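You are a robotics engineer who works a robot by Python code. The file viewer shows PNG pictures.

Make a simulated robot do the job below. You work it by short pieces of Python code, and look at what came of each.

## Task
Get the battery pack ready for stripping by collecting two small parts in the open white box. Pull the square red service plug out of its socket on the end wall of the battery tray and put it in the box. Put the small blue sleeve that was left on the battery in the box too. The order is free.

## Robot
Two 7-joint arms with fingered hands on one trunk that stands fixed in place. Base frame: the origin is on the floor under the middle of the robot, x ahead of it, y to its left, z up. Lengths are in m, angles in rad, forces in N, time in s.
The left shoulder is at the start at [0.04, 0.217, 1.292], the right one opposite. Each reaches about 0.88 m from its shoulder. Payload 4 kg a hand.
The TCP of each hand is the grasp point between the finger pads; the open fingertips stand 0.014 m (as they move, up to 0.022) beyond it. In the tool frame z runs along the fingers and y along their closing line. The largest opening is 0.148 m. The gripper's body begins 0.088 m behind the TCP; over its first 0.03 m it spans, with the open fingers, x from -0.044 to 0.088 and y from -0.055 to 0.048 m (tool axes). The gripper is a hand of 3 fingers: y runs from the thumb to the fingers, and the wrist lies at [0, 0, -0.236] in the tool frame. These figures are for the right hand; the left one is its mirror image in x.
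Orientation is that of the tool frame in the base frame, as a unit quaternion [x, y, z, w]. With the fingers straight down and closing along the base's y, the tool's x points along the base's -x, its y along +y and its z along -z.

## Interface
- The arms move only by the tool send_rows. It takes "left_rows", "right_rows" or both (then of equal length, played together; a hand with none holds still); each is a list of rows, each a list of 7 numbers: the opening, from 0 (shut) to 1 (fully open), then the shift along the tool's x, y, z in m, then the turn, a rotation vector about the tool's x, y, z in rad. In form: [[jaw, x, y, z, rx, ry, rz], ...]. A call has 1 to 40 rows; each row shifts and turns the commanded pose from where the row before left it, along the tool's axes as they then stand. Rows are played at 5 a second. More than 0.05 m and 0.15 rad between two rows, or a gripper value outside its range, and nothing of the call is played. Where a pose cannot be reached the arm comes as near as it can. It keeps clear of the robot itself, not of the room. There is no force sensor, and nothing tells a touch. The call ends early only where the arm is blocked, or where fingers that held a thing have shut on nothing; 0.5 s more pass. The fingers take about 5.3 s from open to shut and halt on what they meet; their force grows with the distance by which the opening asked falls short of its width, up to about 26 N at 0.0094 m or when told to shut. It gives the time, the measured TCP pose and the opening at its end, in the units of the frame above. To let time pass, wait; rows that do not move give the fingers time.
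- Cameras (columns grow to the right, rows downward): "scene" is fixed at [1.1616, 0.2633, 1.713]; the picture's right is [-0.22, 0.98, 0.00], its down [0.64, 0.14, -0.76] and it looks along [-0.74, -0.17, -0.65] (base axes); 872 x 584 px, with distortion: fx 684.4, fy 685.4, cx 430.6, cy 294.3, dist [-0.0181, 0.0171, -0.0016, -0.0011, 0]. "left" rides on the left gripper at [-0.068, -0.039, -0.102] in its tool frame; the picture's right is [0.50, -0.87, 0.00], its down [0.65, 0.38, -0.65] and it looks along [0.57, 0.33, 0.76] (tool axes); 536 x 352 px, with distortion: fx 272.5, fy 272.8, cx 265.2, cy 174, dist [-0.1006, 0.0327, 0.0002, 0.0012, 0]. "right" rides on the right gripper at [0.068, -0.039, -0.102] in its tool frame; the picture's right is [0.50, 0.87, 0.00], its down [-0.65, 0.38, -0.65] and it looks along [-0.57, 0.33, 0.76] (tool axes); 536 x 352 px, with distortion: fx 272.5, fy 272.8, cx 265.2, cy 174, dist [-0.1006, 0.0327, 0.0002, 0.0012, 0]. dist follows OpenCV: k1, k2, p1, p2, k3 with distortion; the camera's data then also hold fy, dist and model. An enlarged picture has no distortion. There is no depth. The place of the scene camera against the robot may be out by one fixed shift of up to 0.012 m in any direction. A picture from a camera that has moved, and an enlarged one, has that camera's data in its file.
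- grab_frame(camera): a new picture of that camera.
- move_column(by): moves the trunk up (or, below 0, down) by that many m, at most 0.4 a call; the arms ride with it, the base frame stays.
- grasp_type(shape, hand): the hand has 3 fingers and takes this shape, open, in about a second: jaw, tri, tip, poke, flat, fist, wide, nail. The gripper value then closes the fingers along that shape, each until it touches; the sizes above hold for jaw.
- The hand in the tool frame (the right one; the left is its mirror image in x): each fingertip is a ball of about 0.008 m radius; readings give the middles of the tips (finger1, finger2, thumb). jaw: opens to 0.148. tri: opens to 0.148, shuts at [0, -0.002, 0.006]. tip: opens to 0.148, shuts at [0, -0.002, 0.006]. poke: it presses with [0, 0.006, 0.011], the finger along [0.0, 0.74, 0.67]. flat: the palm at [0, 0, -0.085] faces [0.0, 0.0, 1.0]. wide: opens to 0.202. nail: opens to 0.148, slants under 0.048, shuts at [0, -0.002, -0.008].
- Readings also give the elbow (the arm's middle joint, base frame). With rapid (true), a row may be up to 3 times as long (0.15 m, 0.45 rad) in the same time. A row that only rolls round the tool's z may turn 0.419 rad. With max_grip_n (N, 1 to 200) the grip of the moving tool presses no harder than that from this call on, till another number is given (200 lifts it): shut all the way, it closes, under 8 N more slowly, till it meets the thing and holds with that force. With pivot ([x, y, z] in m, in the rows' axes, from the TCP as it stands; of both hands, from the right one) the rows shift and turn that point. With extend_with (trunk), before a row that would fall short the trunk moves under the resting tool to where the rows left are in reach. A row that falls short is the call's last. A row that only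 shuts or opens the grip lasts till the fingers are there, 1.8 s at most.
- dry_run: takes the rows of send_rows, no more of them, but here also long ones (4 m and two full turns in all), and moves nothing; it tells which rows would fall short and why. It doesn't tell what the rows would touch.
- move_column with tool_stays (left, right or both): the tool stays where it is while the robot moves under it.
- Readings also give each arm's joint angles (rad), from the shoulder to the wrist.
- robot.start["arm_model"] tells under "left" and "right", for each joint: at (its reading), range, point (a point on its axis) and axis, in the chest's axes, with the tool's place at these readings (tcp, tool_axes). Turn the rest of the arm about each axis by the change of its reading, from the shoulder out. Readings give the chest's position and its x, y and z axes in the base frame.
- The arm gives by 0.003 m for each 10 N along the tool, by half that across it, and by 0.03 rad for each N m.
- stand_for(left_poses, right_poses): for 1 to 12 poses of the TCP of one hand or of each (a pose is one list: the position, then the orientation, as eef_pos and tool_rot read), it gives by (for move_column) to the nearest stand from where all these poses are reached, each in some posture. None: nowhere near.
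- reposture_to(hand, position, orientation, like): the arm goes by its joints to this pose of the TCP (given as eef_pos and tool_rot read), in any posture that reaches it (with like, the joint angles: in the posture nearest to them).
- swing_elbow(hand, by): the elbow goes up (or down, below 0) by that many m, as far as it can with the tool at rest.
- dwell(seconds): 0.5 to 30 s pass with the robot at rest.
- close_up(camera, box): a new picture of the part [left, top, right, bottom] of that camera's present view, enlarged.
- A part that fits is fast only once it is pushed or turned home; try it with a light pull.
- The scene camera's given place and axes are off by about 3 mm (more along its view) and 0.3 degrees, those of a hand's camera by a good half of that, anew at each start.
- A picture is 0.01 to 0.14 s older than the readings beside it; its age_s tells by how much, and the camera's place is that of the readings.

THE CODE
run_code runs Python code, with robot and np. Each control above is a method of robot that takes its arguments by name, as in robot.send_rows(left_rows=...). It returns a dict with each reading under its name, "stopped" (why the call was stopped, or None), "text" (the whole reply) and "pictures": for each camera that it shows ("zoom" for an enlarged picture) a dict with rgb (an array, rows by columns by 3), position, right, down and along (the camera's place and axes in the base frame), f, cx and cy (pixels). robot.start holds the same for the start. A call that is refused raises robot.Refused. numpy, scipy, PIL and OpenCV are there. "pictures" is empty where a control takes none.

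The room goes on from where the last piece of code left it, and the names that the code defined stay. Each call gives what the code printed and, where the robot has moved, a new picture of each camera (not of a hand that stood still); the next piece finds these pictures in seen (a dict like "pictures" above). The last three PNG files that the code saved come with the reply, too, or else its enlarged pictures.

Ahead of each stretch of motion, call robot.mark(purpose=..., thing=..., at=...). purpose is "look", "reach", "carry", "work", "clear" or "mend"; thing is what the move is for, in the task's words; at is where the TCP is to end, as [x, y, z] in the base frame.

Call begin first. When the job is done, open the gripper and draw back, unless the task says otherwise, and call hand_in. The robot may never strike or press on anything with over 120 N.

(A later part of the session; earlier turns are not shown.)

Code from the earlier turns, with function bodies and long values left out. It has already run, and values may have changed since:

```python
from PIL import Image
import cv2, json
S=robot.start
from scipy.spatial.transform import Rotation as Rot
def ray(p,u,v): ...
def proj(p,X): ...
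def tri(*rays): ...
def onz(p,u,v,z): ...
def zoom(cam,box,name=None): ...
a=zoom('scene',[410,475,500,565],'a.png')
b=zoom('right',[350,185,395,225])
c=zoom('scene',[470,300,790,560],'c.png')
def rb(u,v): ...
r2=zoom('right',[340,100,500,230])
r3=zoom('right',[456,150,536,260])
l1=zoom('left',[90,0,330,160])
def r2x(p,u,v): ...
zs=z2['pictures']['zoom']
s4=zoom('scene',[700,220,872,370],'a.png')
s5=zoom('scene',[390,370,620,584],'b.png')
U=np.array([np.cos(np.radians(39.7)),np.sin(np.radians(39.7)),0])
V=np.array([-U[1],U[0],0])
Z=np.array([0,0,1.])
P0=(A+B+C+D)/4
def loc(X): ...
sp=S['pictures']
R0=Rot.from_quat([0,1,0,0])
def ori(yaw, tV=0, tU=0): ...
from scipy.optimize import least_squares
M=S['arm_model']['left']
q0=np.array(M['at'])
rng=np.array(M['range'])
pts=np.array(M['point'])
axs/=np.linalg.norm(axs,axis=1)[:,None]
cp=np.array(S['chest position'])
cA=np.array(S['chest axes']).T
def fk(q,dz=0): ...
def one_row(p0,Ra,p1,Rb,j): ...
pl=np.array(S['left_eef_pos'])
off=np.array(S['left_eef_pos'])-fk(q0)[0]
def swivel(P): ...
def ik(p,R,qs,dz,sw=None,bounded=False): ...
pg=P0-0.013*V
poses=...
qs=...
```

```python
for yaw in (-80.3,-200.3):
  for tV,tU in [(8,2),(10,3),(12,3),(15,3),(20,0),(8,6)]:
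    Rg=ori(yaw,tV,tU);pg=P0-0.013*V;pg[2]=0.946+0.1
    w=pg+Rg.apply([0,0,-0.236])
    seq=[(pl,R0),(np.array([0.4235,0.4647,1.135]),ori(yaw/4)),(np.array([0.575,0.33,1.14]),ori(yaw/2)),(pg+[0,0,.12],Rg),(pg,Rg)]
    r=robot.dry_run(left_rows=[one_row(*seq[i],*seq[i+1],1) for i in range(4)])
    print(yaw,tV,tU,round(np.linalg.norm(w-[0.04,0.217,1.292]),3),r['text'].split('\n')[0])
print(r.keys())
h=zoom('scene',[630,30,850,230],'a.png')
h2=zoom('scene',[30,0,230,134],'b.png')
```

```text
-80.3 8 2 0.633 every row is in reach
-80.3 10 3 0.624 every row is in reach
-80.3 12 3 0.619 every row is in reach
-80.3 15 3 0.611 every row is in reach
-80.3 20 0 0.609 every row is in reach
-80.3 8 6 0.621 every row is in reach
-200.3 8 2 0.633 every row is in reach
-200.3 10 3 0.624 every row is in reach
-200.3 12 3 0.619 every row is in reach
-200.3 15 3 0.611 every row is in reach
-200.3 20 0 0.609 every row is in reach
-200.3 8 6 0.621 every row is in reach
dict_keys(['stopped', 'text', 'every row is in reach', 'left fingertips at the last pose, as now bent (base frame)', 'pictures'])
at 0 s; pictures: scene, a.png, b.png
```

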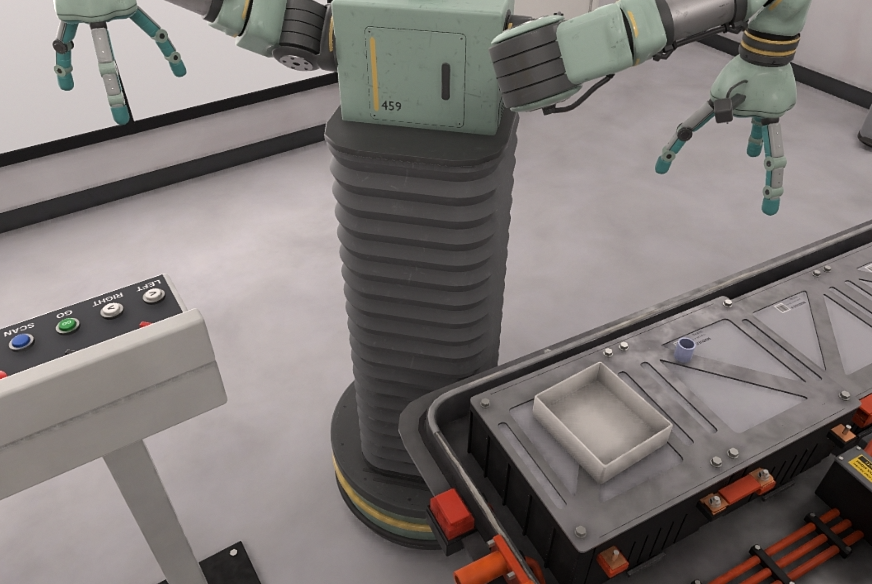

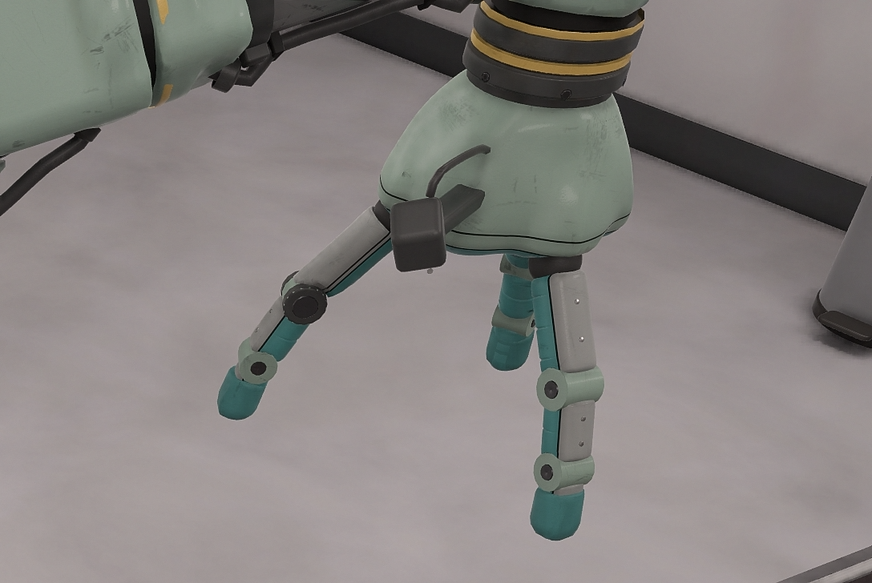

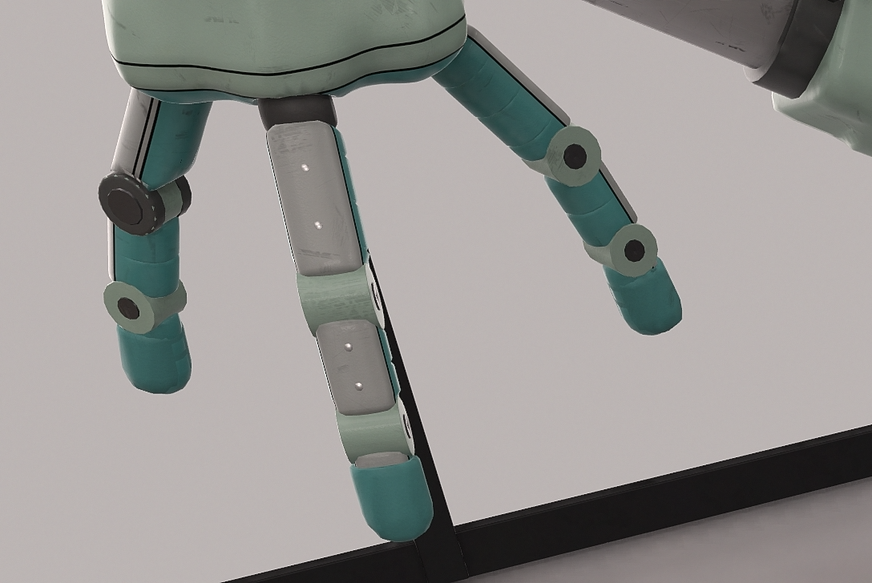

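```python
np.set_printoptions(precision=4,suppress=True,linewidth=150)
def tips(st,h='left'): return np.array(st[h+'_eef_pos'])+Rot.from_quat(st[h+'_tool_rot']).apply(st[h+'_fingertips'])
def draw(p,Xs,name,r=0.008,k=1):
    im=cv2.resize(np.ascontiguousarray(p['rgb']),None,fx=k,fy=k,interpolation=cv2.INTER_CUBIC)
    for X in Xs:
        uv=(proj(p,X)+.5)*k-.5;rad=k*p['f']*r/((np.array(X)-p['position'])@p['along'])
        cv2.circle(im,tuple(int(round(x)) for x in uv),max(2,int(rad)),(255,255,0),1)
    Image.fromarray(im).save(name)
draw(h,tips(S),'a.png');draw(h2,tips(S,'right'),'b.png')
```

```text
at 0 s; pictures: a.png, b.png
```

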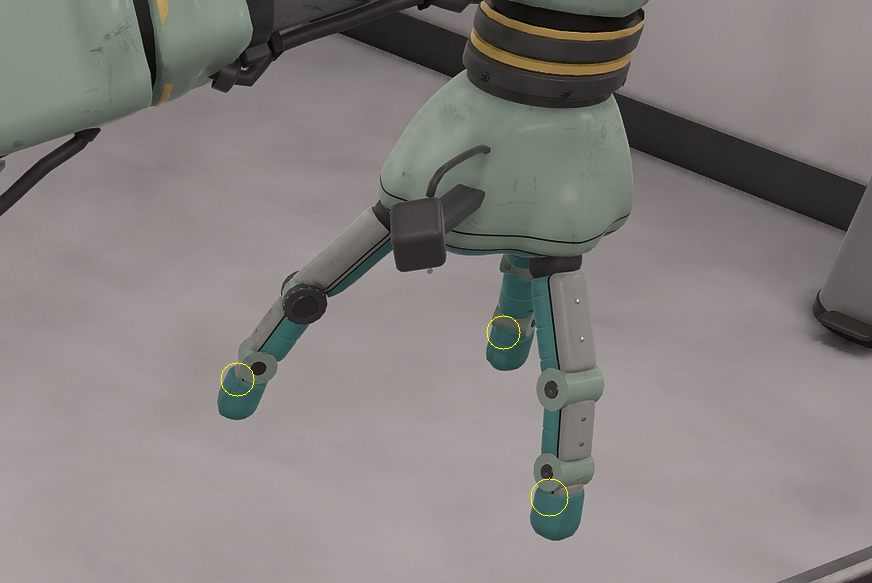

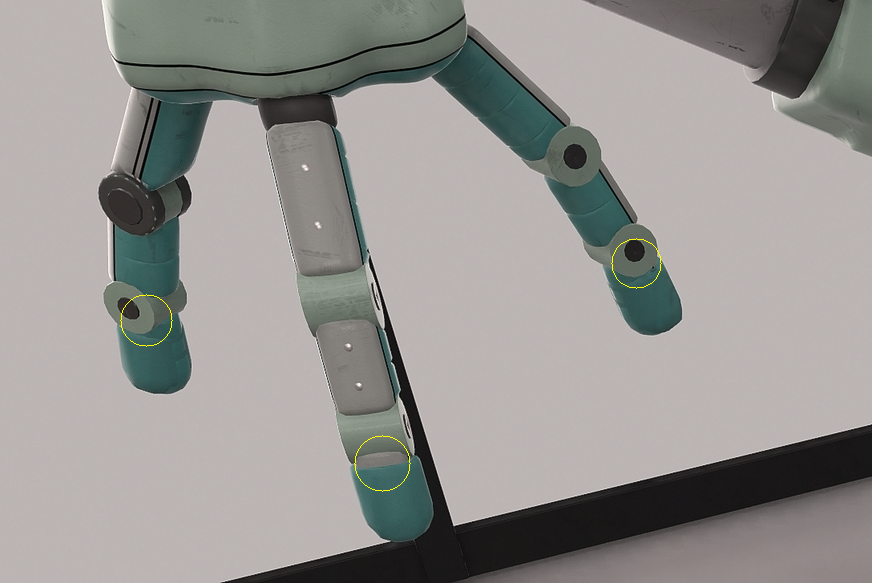

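```python
draw(sp['left'],tips(S),'a.png',k=2);draw(sp['right'],tips(S,'right'),'b.png',k=2)
hf=lambda u,v:((u+.5)/2-.5,(v+.5)/2-.5)
tl,tr=tips(S),tips(S,'right')
print([proj(h,X) for X in tl],[proj(h2,X) for X in tr])
known=[(tl[0],'s',h,556,519),(tl[1],'s',h,507,352),(tl[2],'s',h,237,401),
       (tr[0],'s',h2,654,308),(tr[1],'s',h2,399,511),(tr[2],'s',h2,159,365)]
obs={'A':[('s',a,276,155),('r',b,*hf(421,291))],'B':[('s',a,399,364),('r',b,*hf(399,501))],
 'bolt':[('s',c,420,100),('r',r3,*hf(933,256))],'corner':[('s',c,79,218),('r',r3,*hf(240,283))],
 'cornerfar':[('s',c,328,563),('r',r3,*hf(141,641))],
 'boltL':[('s',s4,287,317),('l',l1,*hf(649,379))],'barcode':[('s',s4,499,339),('l',l1,*hf(571,627))],
 'rim':[('s',s5,249,168),('r',r2,*hf(362,420))],'button':[('s',sp['scene'],21,341),('r',sp['right'],105,6)]}
def corr(p,x):
    Rm=np.array([p['right'],p['down'],p['along']]).T
    R2=Rm@Rot.from_rotvec(x[3:]).as_matrix()
    q=dict(p);q['position']=p['position']+Rm@x[:3];q['right'],q['down'],q['along']=R2.T
    return q
CAL={k:np.zeros(6) for k in 'slr'}
def ba(verbose=True):
    names=list(obs);X0=[tri(*[ray(p,u,v) for _,p,u,v in obs[n]])[0] for n in names]
    def res(x,X,k,p,u,v):
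        i='slr'.index(k);o,d=ray(corr(p,x[6*i:6*i+6]),u,v);return np.cross(X-o,d),np.linalg.norm(X-o)
    def f(x):
        r=[x[0:3]/.007,x[3:6]/.005,x[6:9]/.0018,x[9:12]/.003,x[12:15]/.0018,x[15:18]/.003]
        for X,k,p,u,v in known: r.append(res(x,X,k,p,u,v)[0]/.0015)
        for j,n in enumerate(names):
            for k,p,u,v in obs[n]:
                e,L=res(x,x[18+3*j:21+3*j],k,p,u,v);r.append(e/(.0004 if k=='s' else .0004+.001*L))
        return np.concatenate(r)
    s=least_squares(f,np.r_[np.zeros(18),np.ravel(X0)])
    for i,k in enumerate('slr'): CAL[k]=s.x[6*i:6*i+6]
    W={n:s.x[18+3*j:21+3*j] for j,n in enumerate(names)}
    if verbose:
        print('cost',s.cost,CAL)
        for n in names: print(n,W[n],[round(float(np.linalg.norm(res(s.x,W[n],*o)[0])),4) for o in obs[n]])
        print([round(float(np.linalg.norm(res(s.x,*k)[0])),4) for k in known])
    return W
W=ba()
cs=lambda p:corr(p,CAL['s']);cl=lambda p:corr(p,CAL['l'])
zm=(W['corner'][2]+W['cornerfar'][2])/2
print('sleeve',onz(cs(zs),416,338,zm))
```

```text
[array([548.6339, 497.0942]), array([503.1449, 331.5479]), array([236.8081, 379.3709])] [array([635.9381, 263.2673]), array([382.0506, 462.5713]), array([145.6472, 320.0618])]
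cost 8.260845915227673 {'s': array([-0.0029, -0.006 , -0.0023,  0.005 , -0.0007,  0.0033]), 'l': array([-0.    , -0.    ,  0.    ,  0.0001,  0.    , -0.    ]), 'r': array([-0.0001,  0.0006, -0.0012, -0.0005, -0.001 , -0.0008])}
A [0.6788 0.1502 0.9527] [0.0001, 0.0009]
B [0.7178 0.1829 0.9523] [0.0001, 0.0009]
bolt [0.418  0.3773 1.0251] [0.0001, 0.001]
corner [0.5581 0.1791 1.0186] [0.0004, 0.0029]
cornerfar [0.7494 0.3368 1.0186] [0.0, 0.0]
boltL [0.2896 0.5334 1.0263] [0.0, 0.0]
barcode [0.1918 0.6511 0.952 ] [0.0, 0.0]
rim [0.5786 0.1366 0.9604] [0.0, 0.0002]
button [ 0.5431 -0.5485  0.9568] [0.0001, 0.0003]
[0.0011, 0.0004, 0.0018, 0.0016, 0.001, 0.0007]
sleeve [0.4175 0.4603 1.0186]
at 0 s; pictures: a.png, b.png
```

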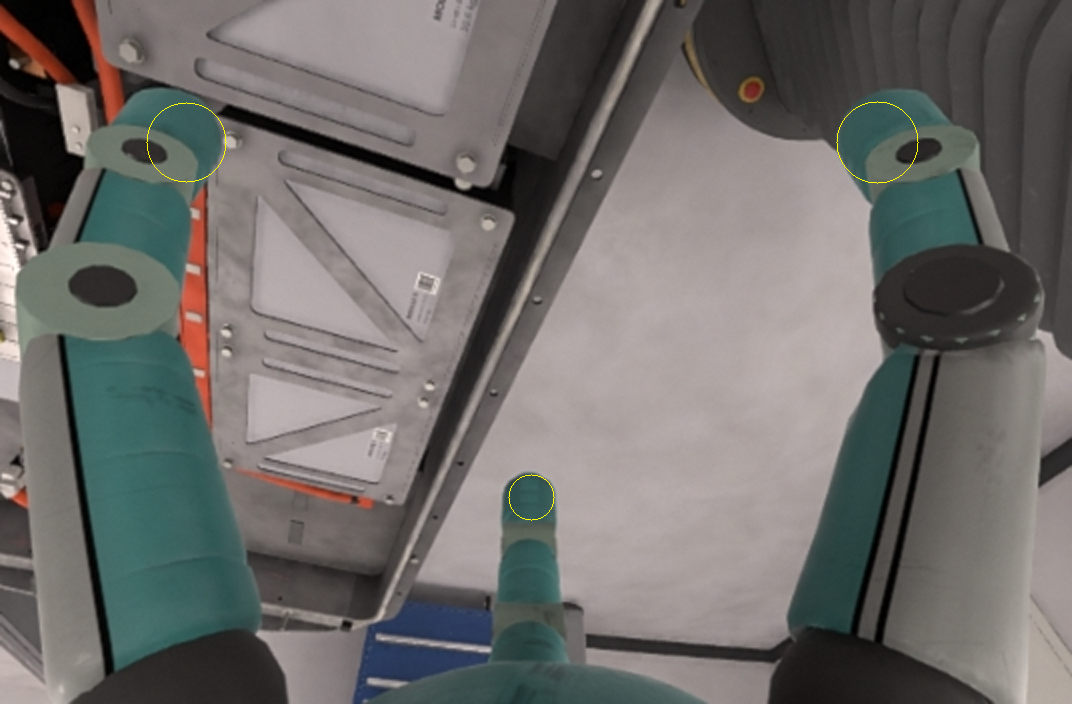

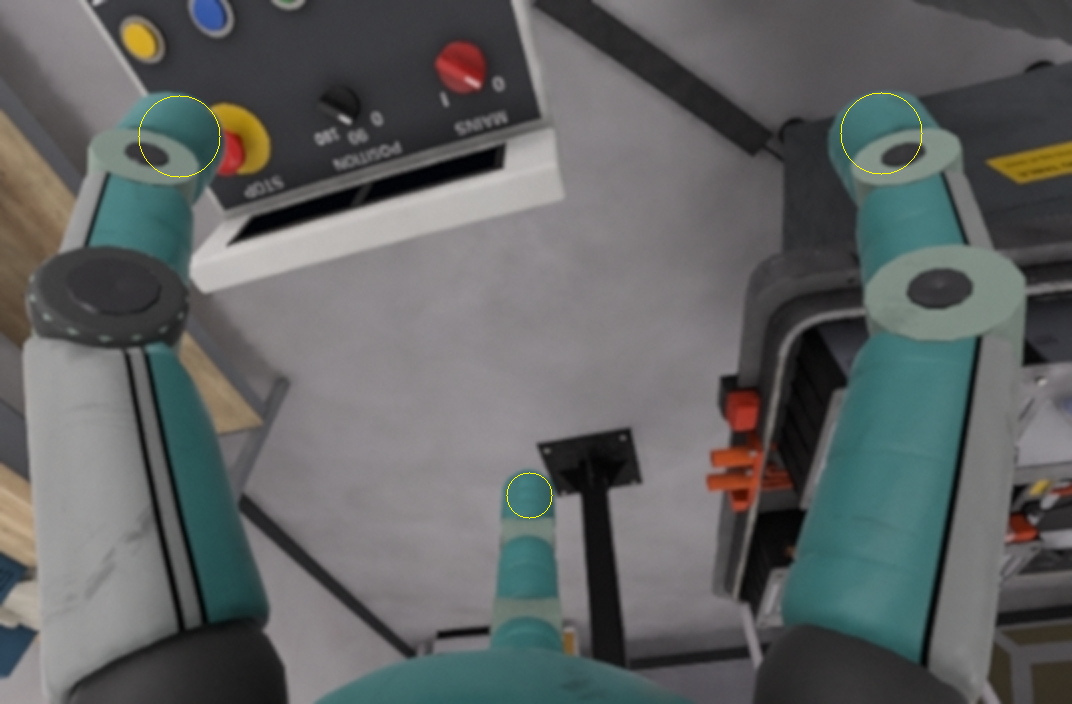

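```python
from scipy.spatial.transform import Slerp
from scipy.interpolate import PchipInterpolator
cmd={'p':pl.copy(),'R':R0,'j':1.0}
def plan(wps,n,ease=True):
    # wps: (pos,Rot,jaw); smooth curve through them in n rows
    P=np.array([cmd['p']]+[np.array(w[0],float) for w in wps]);Rs=Rot.concatenate([cmd['R']]+[w[1] for w in wps]);J=[cmd['j']]+[w[2] for w in wps]
    s=np.r_[0,np.cumsum(np.linalg.norm(np.diff(P,axis=0),axis=1)+1e-6)];s/=s[-1]
    t=np.arange(1,n+1)/n
    if ease: t=0.25*t+0.75*(1-np.cos(np.pi*t))/2
    t=np.clip(t,0,1)
    pp=PchipInterpolator(s,P)(t);rr=Slerp(s,Rs)(t);jj=np.interp(t,s,J)
    rows=[];p,R=cmd['p'],cmd['R']
    for i in range(n):
        rows.append([float(x) for x in one_row(p,R,pp[i],rr[i],jj[i])]);p,R=pp[i],rr[i]
    return rows,pp,rr,jj
def show(r):
    global st
    st=r
    print('stopped',r['stopped'],'t',r['clock'],'pos',r['left_eef_pos'],'err',np.array(r['left_eef_pos'])-cmd['p'],'roterr',(Rot.from_quat(r['left_tool_rot'])*cmd['R'].inv()).as_rotvec())
    print('width',r['left_gripper_width'],'tips',r['left_fingertips'],'\nq',r['left_joint angles'],'elbow',r['left_elbow'],'chest',r['chest position'])
def go(wps,n,ease=True,**kw):
    rows,pp,rr,jj=plan(wps,n,ease)
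    d=robot.dry_run(left_rows=rows)
    if not d['text'].startswith('every row'): print('NOT SENT',d['text']);return None
    r=robot.send_rows(left_rows=rows,**kw)
    cmd.update(p=pp[-1],R=rr[n-1],j=float(jj[-1]));show(r);return r
SL=np.array([0.4175,0.4603,1.019])
robot.mark(purpose='reach',thing='small blue sleeve',at=[SL[0],SL[1],1.075])
r=robot.move_column(by=-0.1);cmd['p']=cmd['p']+[0,0,-0.1];show(r)
r=go([([SL[0],SL[1],1.075],ori(-30),0.45)],14)
```

```text
stopped None t 1.9 pos [0.3188, 0.4664, 1.1662] err [-0.0011 -0.0012  0.0004] roterr [0.    0.002 0.   ]
width 0.1481 tips [[-0.0708, 0.0413, 0.0067], [0.0706, 0.0404, 0.0053], [0.0001, -0.0818, 0.0065]] 
q [1.88, -0.087, 1.168, 1.904, 0.25, 2.349, 1.895] elbow [0.3873, 0.2128, 1.3161] chest [0.0044, -0.0011, 1.1895]
stopped None t 5.9 pos [0.4173, 0.4611, 1.0733] err [-0.0002  0.0008 -0.0017] roterr [0.0044 0.0009 0.0016]
width 0.0666 tips [[-0.036, 0.0213, 0.0058], [0.036, 0.0212, 0.0061], [0.0001, -0.041, 0.006]] 
q [1.663, -0.145, 1.288, 1.763, 0.564, 2.327, 1.682] elbow [0.4029, 0.1919, 1.2326] chest [0.0054, -0.0006, 1.1904]
at 6 s; pictures: scene, right, left
```

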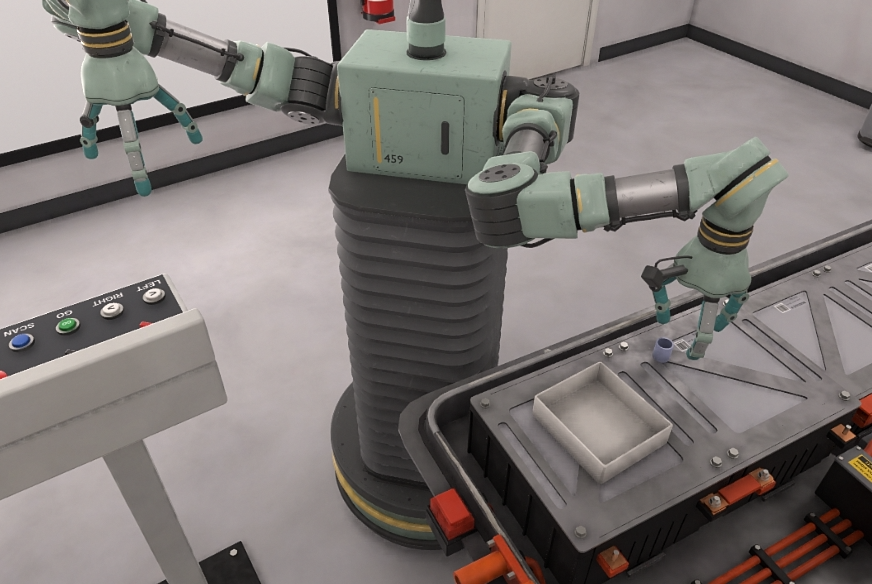

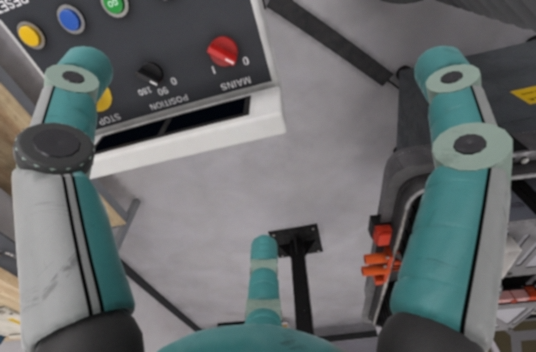

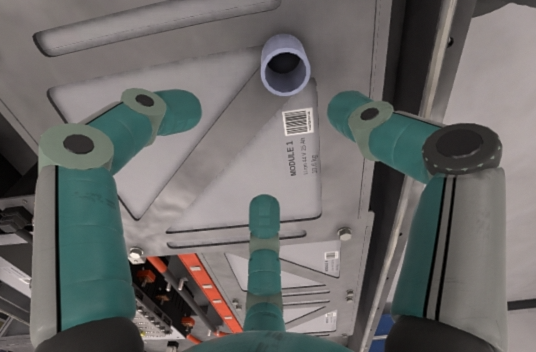

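```python
s6=zoom('scene',[600,270,780,390],'a.png')
l2=zoom('left',[200,0,400,150]);Image.fromarray(l2['rgb']).resize((1072,702),Image.BICUBIC).save('b.png')
l2f=seen['left'];Image.fromarray(l2f['rgb']).resize((1072,704),Image.BICUBIC).save('c.png')
st1=st
print([proj(cs(s6),X) for X in tips(st)])
```

```text
[array([453.7089, 400.5263]), array([567.5912, 268.8876]), array([310.9094, 233.6787])]
at 6 s; pictures: a.png, b.png, c.png
```

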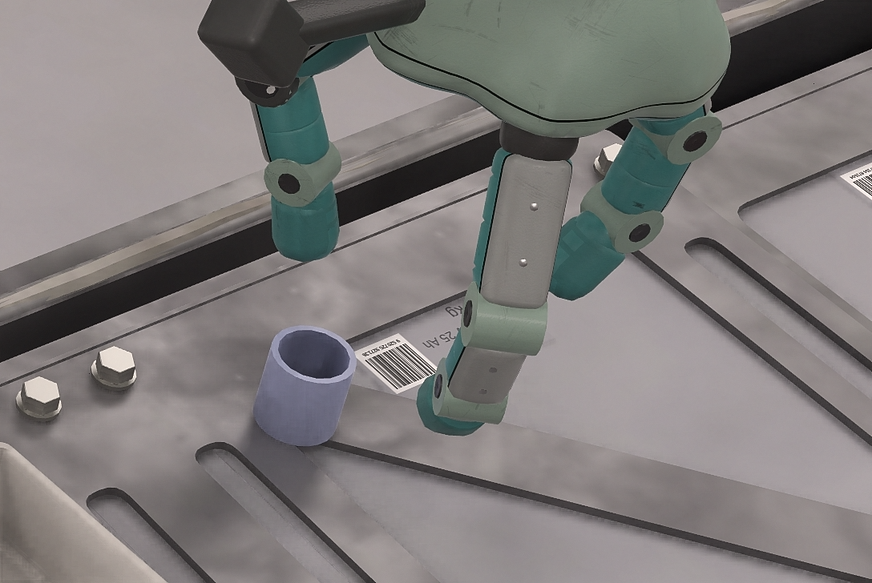

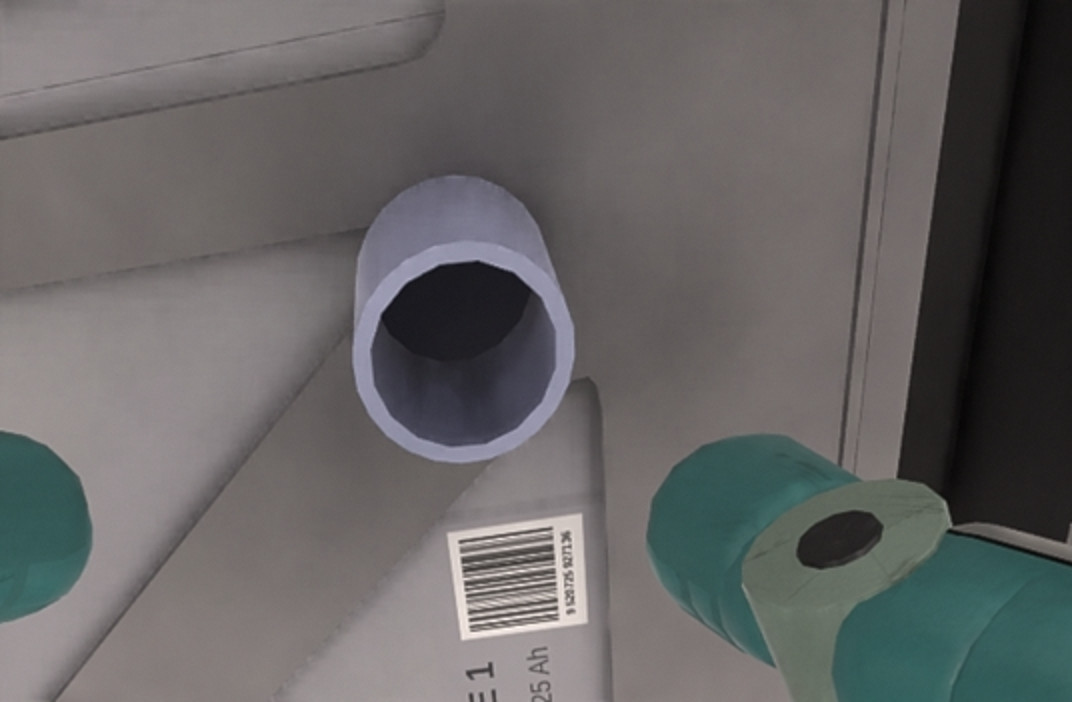

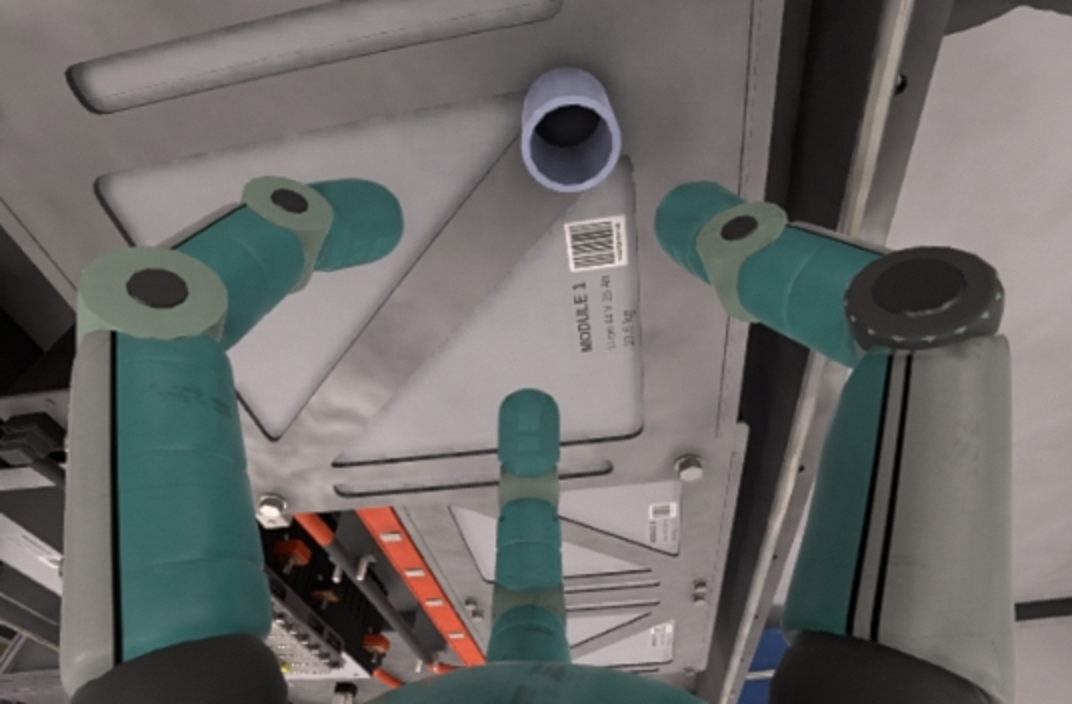

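```python
obs['sleeve']=[('s',s6,313,355),('l',l2,*hf(464,352))]
obs['lab1']=[('s',s6,398,334),('l',l2,*hf(582,514))]
obs['lab2']=[('s',s6,398,394),('l',l2,*hf(462,641))]
obs['boltL'].append(('l',l2f,*hf(691,469)))
t1=tips(st1)
known+= [(t1[0],'s',s6,451,404),(t1[1],'s',s6,574,272),(t1[2],'s',s6,305,232)]
W=ba()
print('sleeve dia',np.linalg.norm(onz(cl(l2),*hf(353,352),W['sleeve'][2])-onz(cl(l2),*hf(575,345),W['sleeve'][2])))
print('base',tri(ray(cs(s6),296,416),ray(cl(l2),*hf(455,275))))
def knuckles(p,st_,uvs,az):
    Rm=Rot.from_quat(st_['left_tool_rot']);e=np.array([np.cos(az),np.sin(az),0]);n=np.cross(Z,e)
    for u,v in uvs:
        o,d=ray(cl(p),*hf(u,v));o=Rm.inv().apply(o-st_['left_eef_pos']);d=Rm.inv().apply(d)
        X=o+d*((0.01*np.sign(o@n)-o@n)/(d@n));print('  r,z',round(X@e,4),round(X[2],4))
knuckles(l2f,st1,[(918,283),(738,227)],-np.pi/2);knuckles(l2f,st1,[(157,288),(289,201)],np.radians(150))
knuckles(sp['left'],S,[(103,286),(143,151)],np.radians(150))
```

```text
cost 430.11448130955733 {'s': array([-0.002 , -0.008 , -0.0013,  0.0033, -0.0014,  0.0025]), 'l': array([-0.0025, -0.    ,  0.0022,  0.0013,  0.0036,  0.0039]), 'r': array([ 0.0002,  0.0006, -0.0012, -0.0006, -0.0003, -0.0011])}
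A [0.6781 0.1505 0.9531] [0.0001, 0.0008]
B [0.717  0.1833 0.9527] [0.0001, 0.0009]
bolt [0.4174 0.3772 1.0254] [0.0001, 0.0011]
corner [0.5574 0.1794 1.0189] [0.0004, 0.0028]
cornerfar [0.7483 0.3371 1.0192] [0.0, 0.0002]
boltL [0.2899 0.533  1.0262] [0.0008, 0.0009, 0.0023]
barcode [0.1934 0.6496 0.9539] [0.0, 0.0]
rim [0.578  0.1369 0.9607] [0.0, 0.0002]
button [ 0.5431 -0.5481  0.9565] [0.0001, 0.0003]
sleeve [0.4244 0.4298 1.046 ] [0.0001, 0.0001]
lab1 [0.3918 0.455  1.0273] [0.0045, 0.0092]
lab2 [0.3959 0.4669 1.0125] [0.0047, 0.01]
[0.001, 0.0009, 0.0023, 0.0021, 0.0012, 0.0004, 0.0008, 0.0015, 0.0021]
sleeve dia 0.023505800788090565
base (array([0.4239, 0.43  , 1.0203]), [0.0003, 0.0003])
  r,z 0.0624 -0.0449
  r,z 0.047 -0.0165
  r,z 0.0614 -0.0449
  r,z 0.0547 -0.0136
  r,z 0.0675 -0.0482
  r,z 0.0783 -0.0186
at 6 s; pictures: none, as the robot has not moved
```

```python
obs['lab1']=[('s',s6,398,334),('l',l2,*hf(587,623))]
obs['lab2']=[('s',s6,398,394),('l',l2,*hf(447,533))]
W=ba()
print('base',tri(ray(cs(s6),296,416),ray(cl(l2),*hf(455,275))))
zm=1.020
print('box bottom',[onz(cs(c),u,v,zm) for u,v in [(368,410),(217,254),(517,319)]])
BC=np.array([onz(cs(c),u,v,zm+.035) for u,v in [(379,371),(222,213),(366,138),(529,278)]]);print(BC,BC.mean(0))
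```

```text
cost 11.66356049156963 {'s': array([-0.0026, -0.0063, -0.0022,  0.0048, -0.0009,  0.003 ]), 'l': array([ 0.    ,  0.0009,  0.0006, -0.0008,  0.0013,  0.0011]), 'r': array([ 0.    ,  0.0006, -0.0012, -0.0006, -0.0007, -0.0009])}
A [0.6786 0.1504 0.9528] [0.0001, 0.0009]
B [0.7176 0.1831 0.9524] [0.0001, 0.0009]
bolt [0.4178 0.3774 1.0252] [0.0001, 0.001]
corner [0.5579 0.1793 1.0187] [0.0004, 0.0028]
cornerfar [0.7491 0.337  1.0188] [0.0, 0.0001]
boltL [0.2872 0.534  1.0245] [0.0002, 0.0004, 0.0005]
barcode [0.1894 0.652  0.9504] [0.0, 0.0002]
rim [0.5785 0.1368 0.9605] [0.0, 0.0002]
button [ 0.5431 -0.5484  0.9567] [0.0001, 0.0003]
sleeve [0.4211 0.4307 1.0422] [0.0002, 0.0003]
lab1 [0.3737 0.4643 1.0128] [0.0003, 0.0006]
lab2 [0.4014 0.4624 1.0135] [0.0, 0.0]
[0.0011, 0.0006, 0.0018, 0.0017, 0.0011, 0.0007, 0.0009, 0.0019, 0.0017]
base (array([0.421 , 0.4307, 1.0167]), [0.0007, 0.0007])
box bottom [array([0.6572, 0.3531, 1.02  ]), array([0.5684, 0.2633, 1.02  ]), array([0.5788, 0.4328, 1.02  ])]
[[0.6573 0.3532 1.055 ]
 [0.5675 0.2628 1.055 ]
 [0.4898 0.341  1.055 ]
 [0.578  0.4316 1.055 ]] [0.5732 0.3472 1.055 ]
at 6 s; pictures: none, as the robot has not moved
```

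```python
SL=np.array([0.4211,0.4303,1.017])
robot.mark(purpose='reach',thing='small blue sleeve',at=[SL[0],SL[1],1.040])
r=go([([SL[0],SL[1]+0.003,1.063],ori(-30),0.38),([SL[0],SL[1],1.040],ori(-30),0.28)],8)
g=robot.grab_frame(camera='left')['pictures']['left']
# close only if the sleeve is still under the hand
im=g['rgb'].astype(int);m=(im[...,2]-im[...,1]>14)&(im[...,2]-im[...,0]>10)&(abs(im[...,0]-im[...,1])<14);m[250:]=False;m[:,:150]=False;m[:,380:]=False
ys,xs=np.nonzero(m);cen=np.array([np.median(xs),np.median(ys)]);exp=proj(cl(g),SL+[0,0,0.014]);print(cen,exp,m.sum())
if np.linalg.norm(cen-exp)<12:
    r=robot.send_rows(left_rows=[[0,0,0,0,0,0,0]],max_grip_n=8);cmd['j']=0.0;show(r)
s7=zoom('scene',[590,280,770,400],'a.png')
```

```text
stopped None t 7.9 pos [0.421, 0.4293, 1.0405] err [-0.0001 -0.001   0.0005] roterr [ 0.0044  0.0009 -0.0003]
width 0.0412 tips [[-0.0239, 0.0137, 0.0063], [0.0238, 0.0146, 0.0066], [0.0003, -0.0276, 0.0048]] 
q [1.581, -0.234, 1.295, 1.852, 0.634, 2.316, 1.709] elbow [0.4009, 0.1614, 1.2004] chest [0.0054, -0.0008, 1.1903]
[263. 148.] [261.5942 145.849 ] 1139
stopped None t 9.5 pos [0.4211, 0.4293, 1.0403] err [ 0.     -0.001   0.0003] roterr [ 0.0044  0.0009 -0.0003]
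width 0.0193 tips [[-0.0144, 0.0086, 0.0064], [0.0153, 0.0085, 0.0057], [-0.0001, -0.0161, 0.0058]] 
q [1.581, -0.234, 1.295, 1.852, 0.634, 2.316, 1.709] elbow [0.4009, 0.1614, 1.2004] chest [0.0055, -0.0007, 1.1903]
at 10 s; pictures: scene, left, a.png
```

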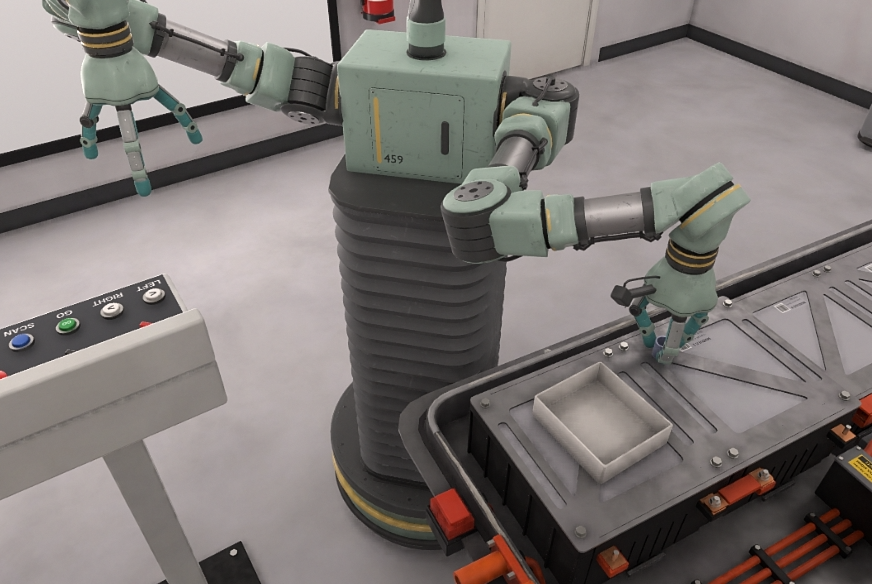

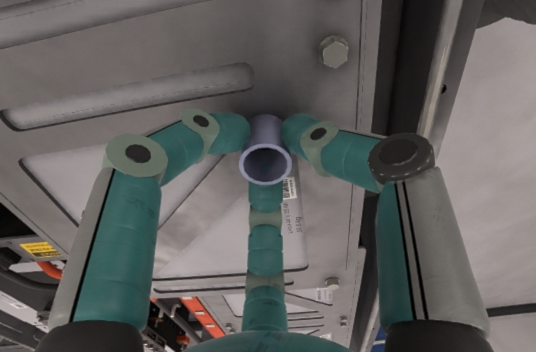

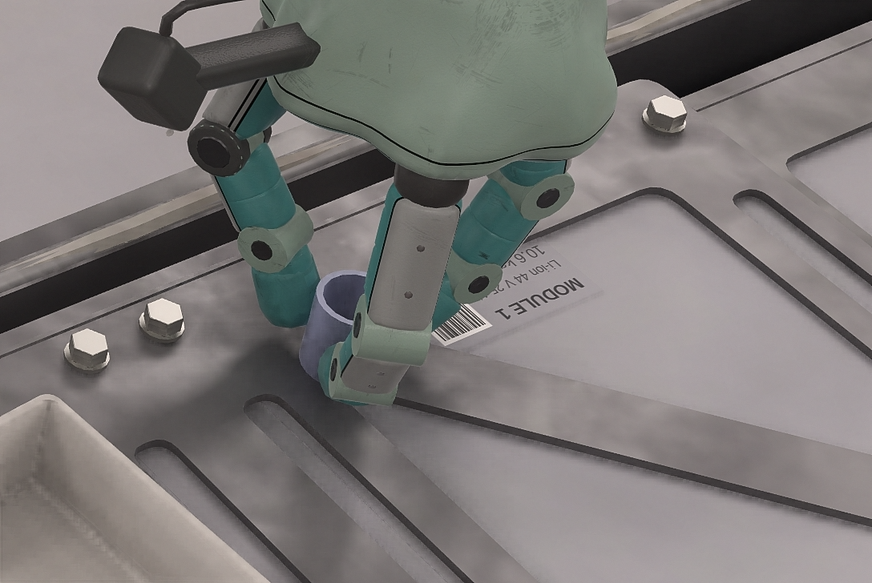

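```python
BC=np.array([onz(cs(c),u,v,1.017+.035) for u,v in [(379,371),(222,213),(366,138),(529,278)]]);B0=BC.mean(0)
bu=(BC[0]-BC[1]+BC[3]-BC[2]);bu/=np.linalg.norm(bu);bv=np.cross(Z,bu)
T=B0+0.021*bu-0.014*bv;print(B0,bu,T)
def at(p,z): return np.array([p[0],p[1],z])
robot.mark(purpose='carry',thing='small blue sleeve',at=[float(T[0]),float(T[1]),1.044])
r=go([(at(SL+0.04*(T-SL),1.075),ori(-30),0),(at(SL+0.35*(T-SL),1.108),ori(-30),0),(at(SL+0.85*(T-SL),1.105),ori(-30),0),(at(T,1.08),ori(-30),0)],16)
s8=zoom('scene',[510,340,700,500],'a.png')
l3=robot.grab_frame(camera='left')['pictures']['left'];Image.fromarray(l3['rgb']).resize((1072,704),Image.BICUBIC).save('b.png');st3=st
```

```text
[0.5705 0.3475 1.052 ] [0.7011 0.7131 0.    ] [0.5952 0.3527 1.052 ]
stopped None t 13.1 pos [0.5936, 0.353, 1.0782] err [-0.0016  0.0003 -0.0018] roterr [0.003  0.0033 0.0016]
width 0.0196 tips [[-0.0151, 0.0087, 0.0059], [0.0153, 0.0085, 0.0057], [-0.0001, -0.0161, 0.0058]] 
q [1.614, -0.206, 1.169, 1.119, 0.691, 2.553, 2.272] elbow [0.4034, 0.1708, 1.2169] chest [0.0047, -0.0009, 1.1901]
at 13 s; pictures: scene, left, a.png, b.png
```

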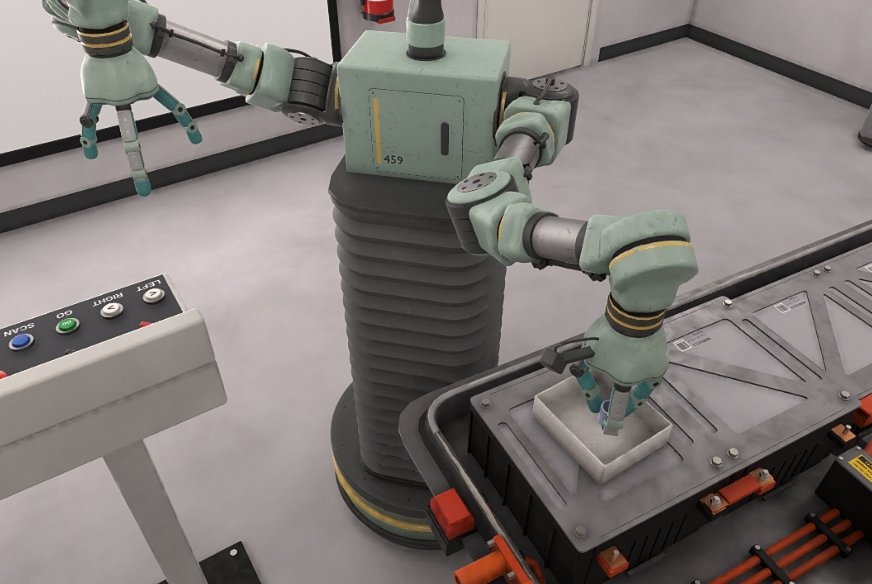

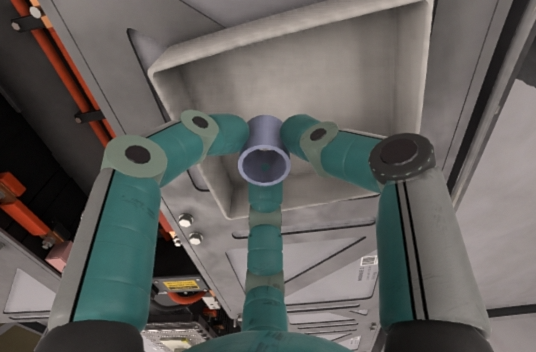

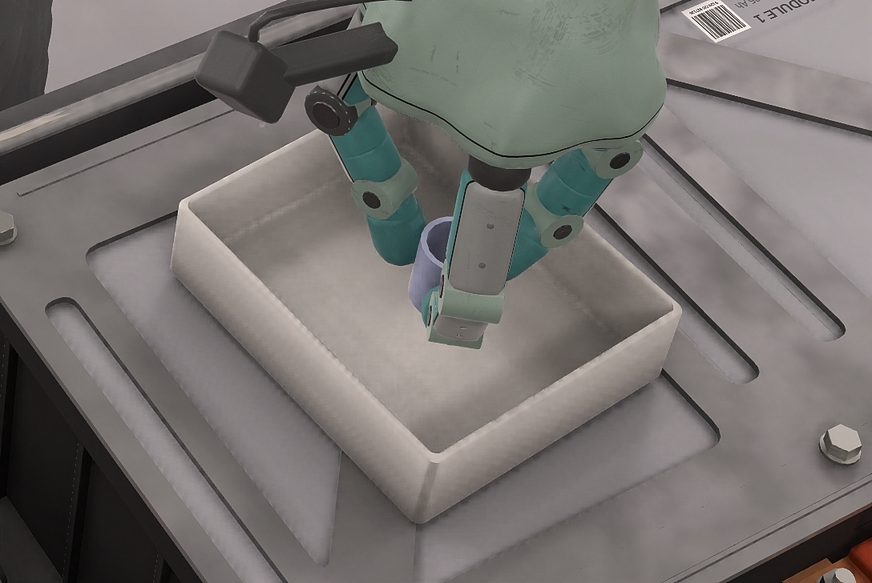

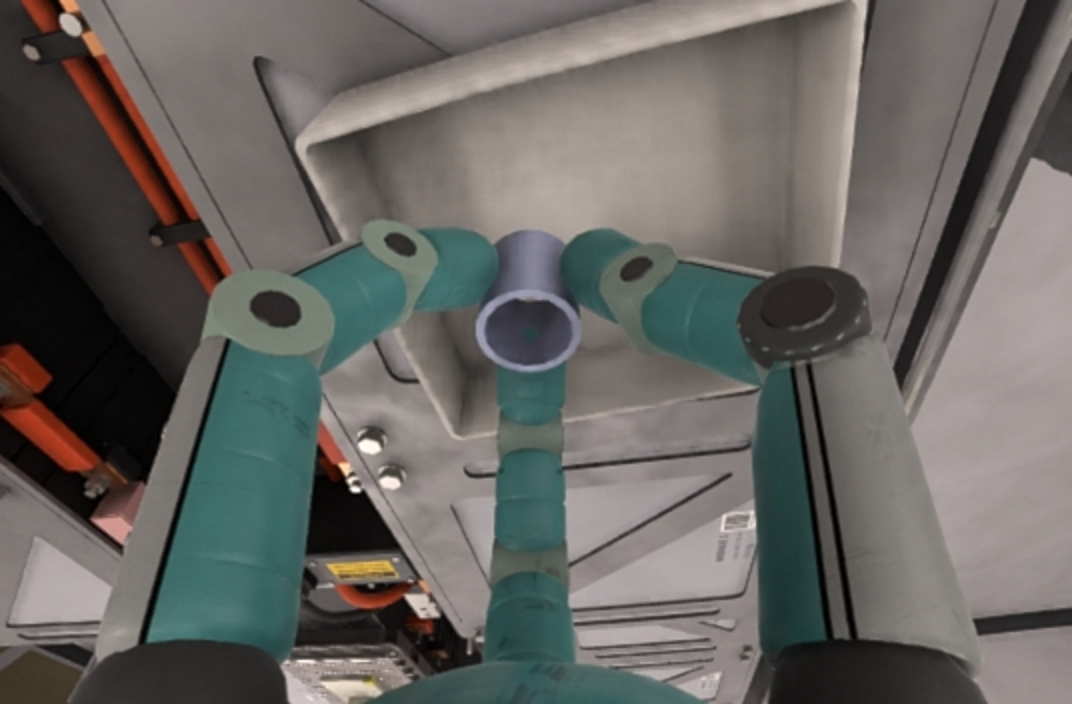

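```python
obs['box0']=[('s',s8,435,458),('l',l3,*hf(301,146))]
obs['box1']=[('s',s8,184,203),('l',l3,*hf(861,-1))]
obs['box3']=[('s',s8,679,308),('l',l3,*hf(457,438))]
obs['box0b']=[('s',s8,421,523),('l',l3,*hf(337,94))]
W=ba()
print('floor corners',tri(ray(cs(s8),222,240),ray(cl(l3),*hf(795,15))),tri(ray(cs(s8),610,330),ray(cl(l3),*hf(466,372))))
o,d=ray(cl(l3),*hf(466,372))
for z in (1.017,1.02,1.023,1.026): X=o+d*(z-o[2])/d[2];print(z,(X-B0)@bu,(X-B0)@bv)
for k in ('box0','box1','box3'):print((W[k]-B0)@bu,(W[k]-B0)@bv)
```

```text
cost 18.05919051846118 {'s': array([-0.006 , -0.0078, -0.0026,  0.0034,  0.0021,  0.0041]), 'l': array([-0.0005,  0.0004,  0.0016, -0.0021,  0.0014,  0.    ]), 'r': array([-0.0001,  0.0005, -0.001 , -0.0005, -0.0013,  0.0002])}
A [0.6789 0.1493 0.9531] [0.0001, 0.001]
B [0.718  0.182  0.9527] [0.0001, 0.0011]
bolt [0.4185 0.3772 1.0254] [0.0001, 0.0007]
corner [0.5582 0.1785 1.019 ] [0.0004, 0.0029]
cornerfar [0.7497 0.3358 1.0189] [0.0, 0.0001]
boltL [0.2869 0.5348 1.0237] [0.0002, 0.0004, 0.0006]
barcode [0.1883 0.6537 0.9488] [0.0, 0.0]
rim [0.5788 0.136  0.9608] [0.0, 0.0002]
button [ 0.5424 -0.5481  0.9573] [0.0, 0.0001]
sleeve [0.4217 0.4306 1.0424] [0.0, 0.0001]
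lab1 [0.3746 0.4643 1.0132] [0.0003, 0.0006]
lab2 [0.4021 0.4624 1.0137] [0.0001, 0.0002]
box0 [0.6557 0.3524 1.053 ] [0.0003, 0.0006]
box1 [0.5627 0.263  1.0492] [0.0001, 0.0002]
box3 [0.5773 0.4311 1.0535] [0.0001, 0.0003]
box0b [0.6568 0.3527 1.0182] [0.0006, 0.0013]
[0.0011, 0.0007, 0.0021, 0.0016, 0.0005, 0.0004, 0.0012, 0.0021, 0.0017]
floor corners (array([0.5716, 0.2752, 1.0446]), [0.003, 0.003]) (array([0.5844, 0.4098, 1.0435]), [0.0009, 0.0009])
1.017 0.06476919310294807 0.05578002600488806
1.02 0.06354751014043929 0.0531512486755402
1.023 0.06232582717793067 0.050522471346192484
1.026 0.061104144215422006 0.047893694016844575
0.06321760152142479 -0.05730578907966271
-0.06572278481570305 -0.0536852347865267
0.06431134965597546 0.05377835517491716
at 13 s; pictures: none, as the robot has not moved
```

```python
T=B0+0.022*bu-0.015*bv
r=go([(at(T,1.0445),ori(-30),0)],6)
robot.mark(purpose='clear',thing='small blue sleeve',at=[float(T[0]),float(T[1]),1.0445])
r=robot.send_rows(left_rows=[[0.22,0,0,0,0,0,0]]);cmd['j']=0.22;show(r)
s8=zoom('scene',[510,340,700,500],'a.png')
a2=zoom('scene',[410,475,500,565],'b.png')
zt=0.9528
A=onz(cs(a),276,155,zt);B=onz(cs(a),399,364,zt);C=onz(cs(a),559,288,zt);P0=(A+C)/2;print(A,B,C,P0)
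```

```text
stopped None t 14.7 pos [0.5961, 0.3522, 1.0436] err [-0.0005 -0.0005 -0.0009] roterr [0.0044 0.0009 0.0016]
width 0.0195 tips [[-0.0151, 0.0087, 0.0059], [0.0161, 0.0094, 0.0056], [0.0005, -0.017, 0.0043]] 
q [1.525, -0.206, 1.124, 1.152, 0.792, 2.532, 2.292] elbow [0.4014, 0.1673, 1.1868] chest [0.0046, -0.001, 1.1901]
stopped None t 15.7 pos [0.5962, 0.352, 1.0435] err [-0.0004 -0.0007 -0.001 ] roterr [ 0.0044  0.0009 -0.0003]
width 0.0334 tips [[-0.0206, 0.012, 0.0054], [0.0205, 0.0115, 0.0069], [-0.0004, -0.0244, 0.0045]] 
q [1.525, -0.206, 1.124, 1.15, 0.792, 2.532, 2.292] elbow [0.4014, 0.1673, 1.1868] chest [0.0046, -0.0009, 1.1901]
[0.6788 0.1492 0.9528] [0.7181 0.1819 0.9528] [0.6957 0.209  0.9528] [0.6873 0.1791 0.9528]
at 16 s; pictures: scene, left, a.png, b.png
```

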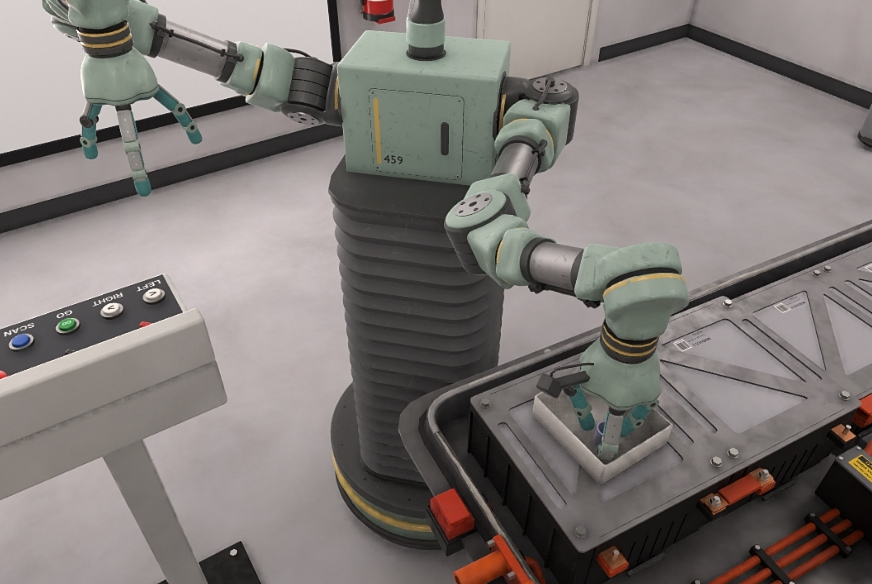

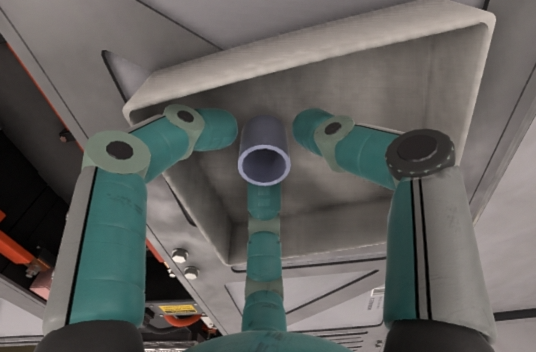

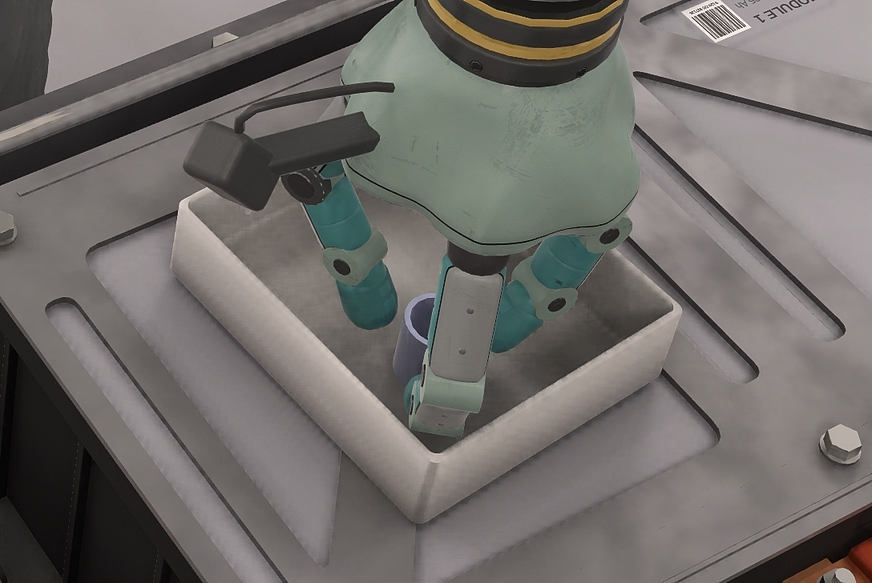

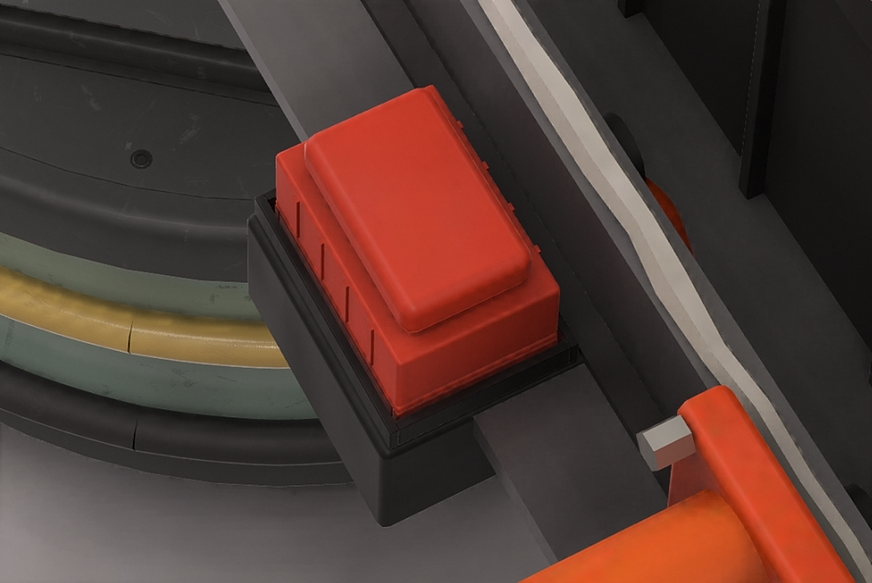

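```python
Rg=ori(-80.3,8,2)
pre=at(P0-0.012*V,0.995)
robot.mark(purpose='reach',thing='square red service plug',at=[float(x) for x in pre])
r=go([(at(T,1.072),ori(-30),0.24),(at(T-0.03*V,1.097),ori(-38,1,0.3),0.3),(at(P0+0.07*V,1.09),ori(-63,6,1.5),0.45),(at(P0+0.003*V,1.045),ori(-77,8,2),0.54),(pre,Rg,0.55)],20)
s9=zoom('scene',[380,430,560,580],'a.png')
l4=robot.grab_frame(camera='left')['pictures']['left'];st4=st
l4z=zoom('left',[140,30,400,230]);Image.fromarray(l4z['rgb']).resize((1072,702),Image.BICUBIC).save('b.png')
```

```text
stopped None t 20.9 pos [0.6926, 0.1706, 0.9935] err [-0.0024  0.0007 -0.0015] roterr [ 0.0028 -0.0004 -0.0013]
width 0.081 tips [[-0.0421, 0.0247, 0.0063], [0.0422, 0.0239, 0.0063], [0.0, -0.0483, 0.0062]] 
q [1.492, -0.325, 1.096, 0.731, 1.346, 2.135, 2.257] elbow [0.3937, 0.1252, 1.1778] chest [0.0066, -0.0013, 1.1907]
at 21 s; pictures: scene, left, a.png, b.png
```

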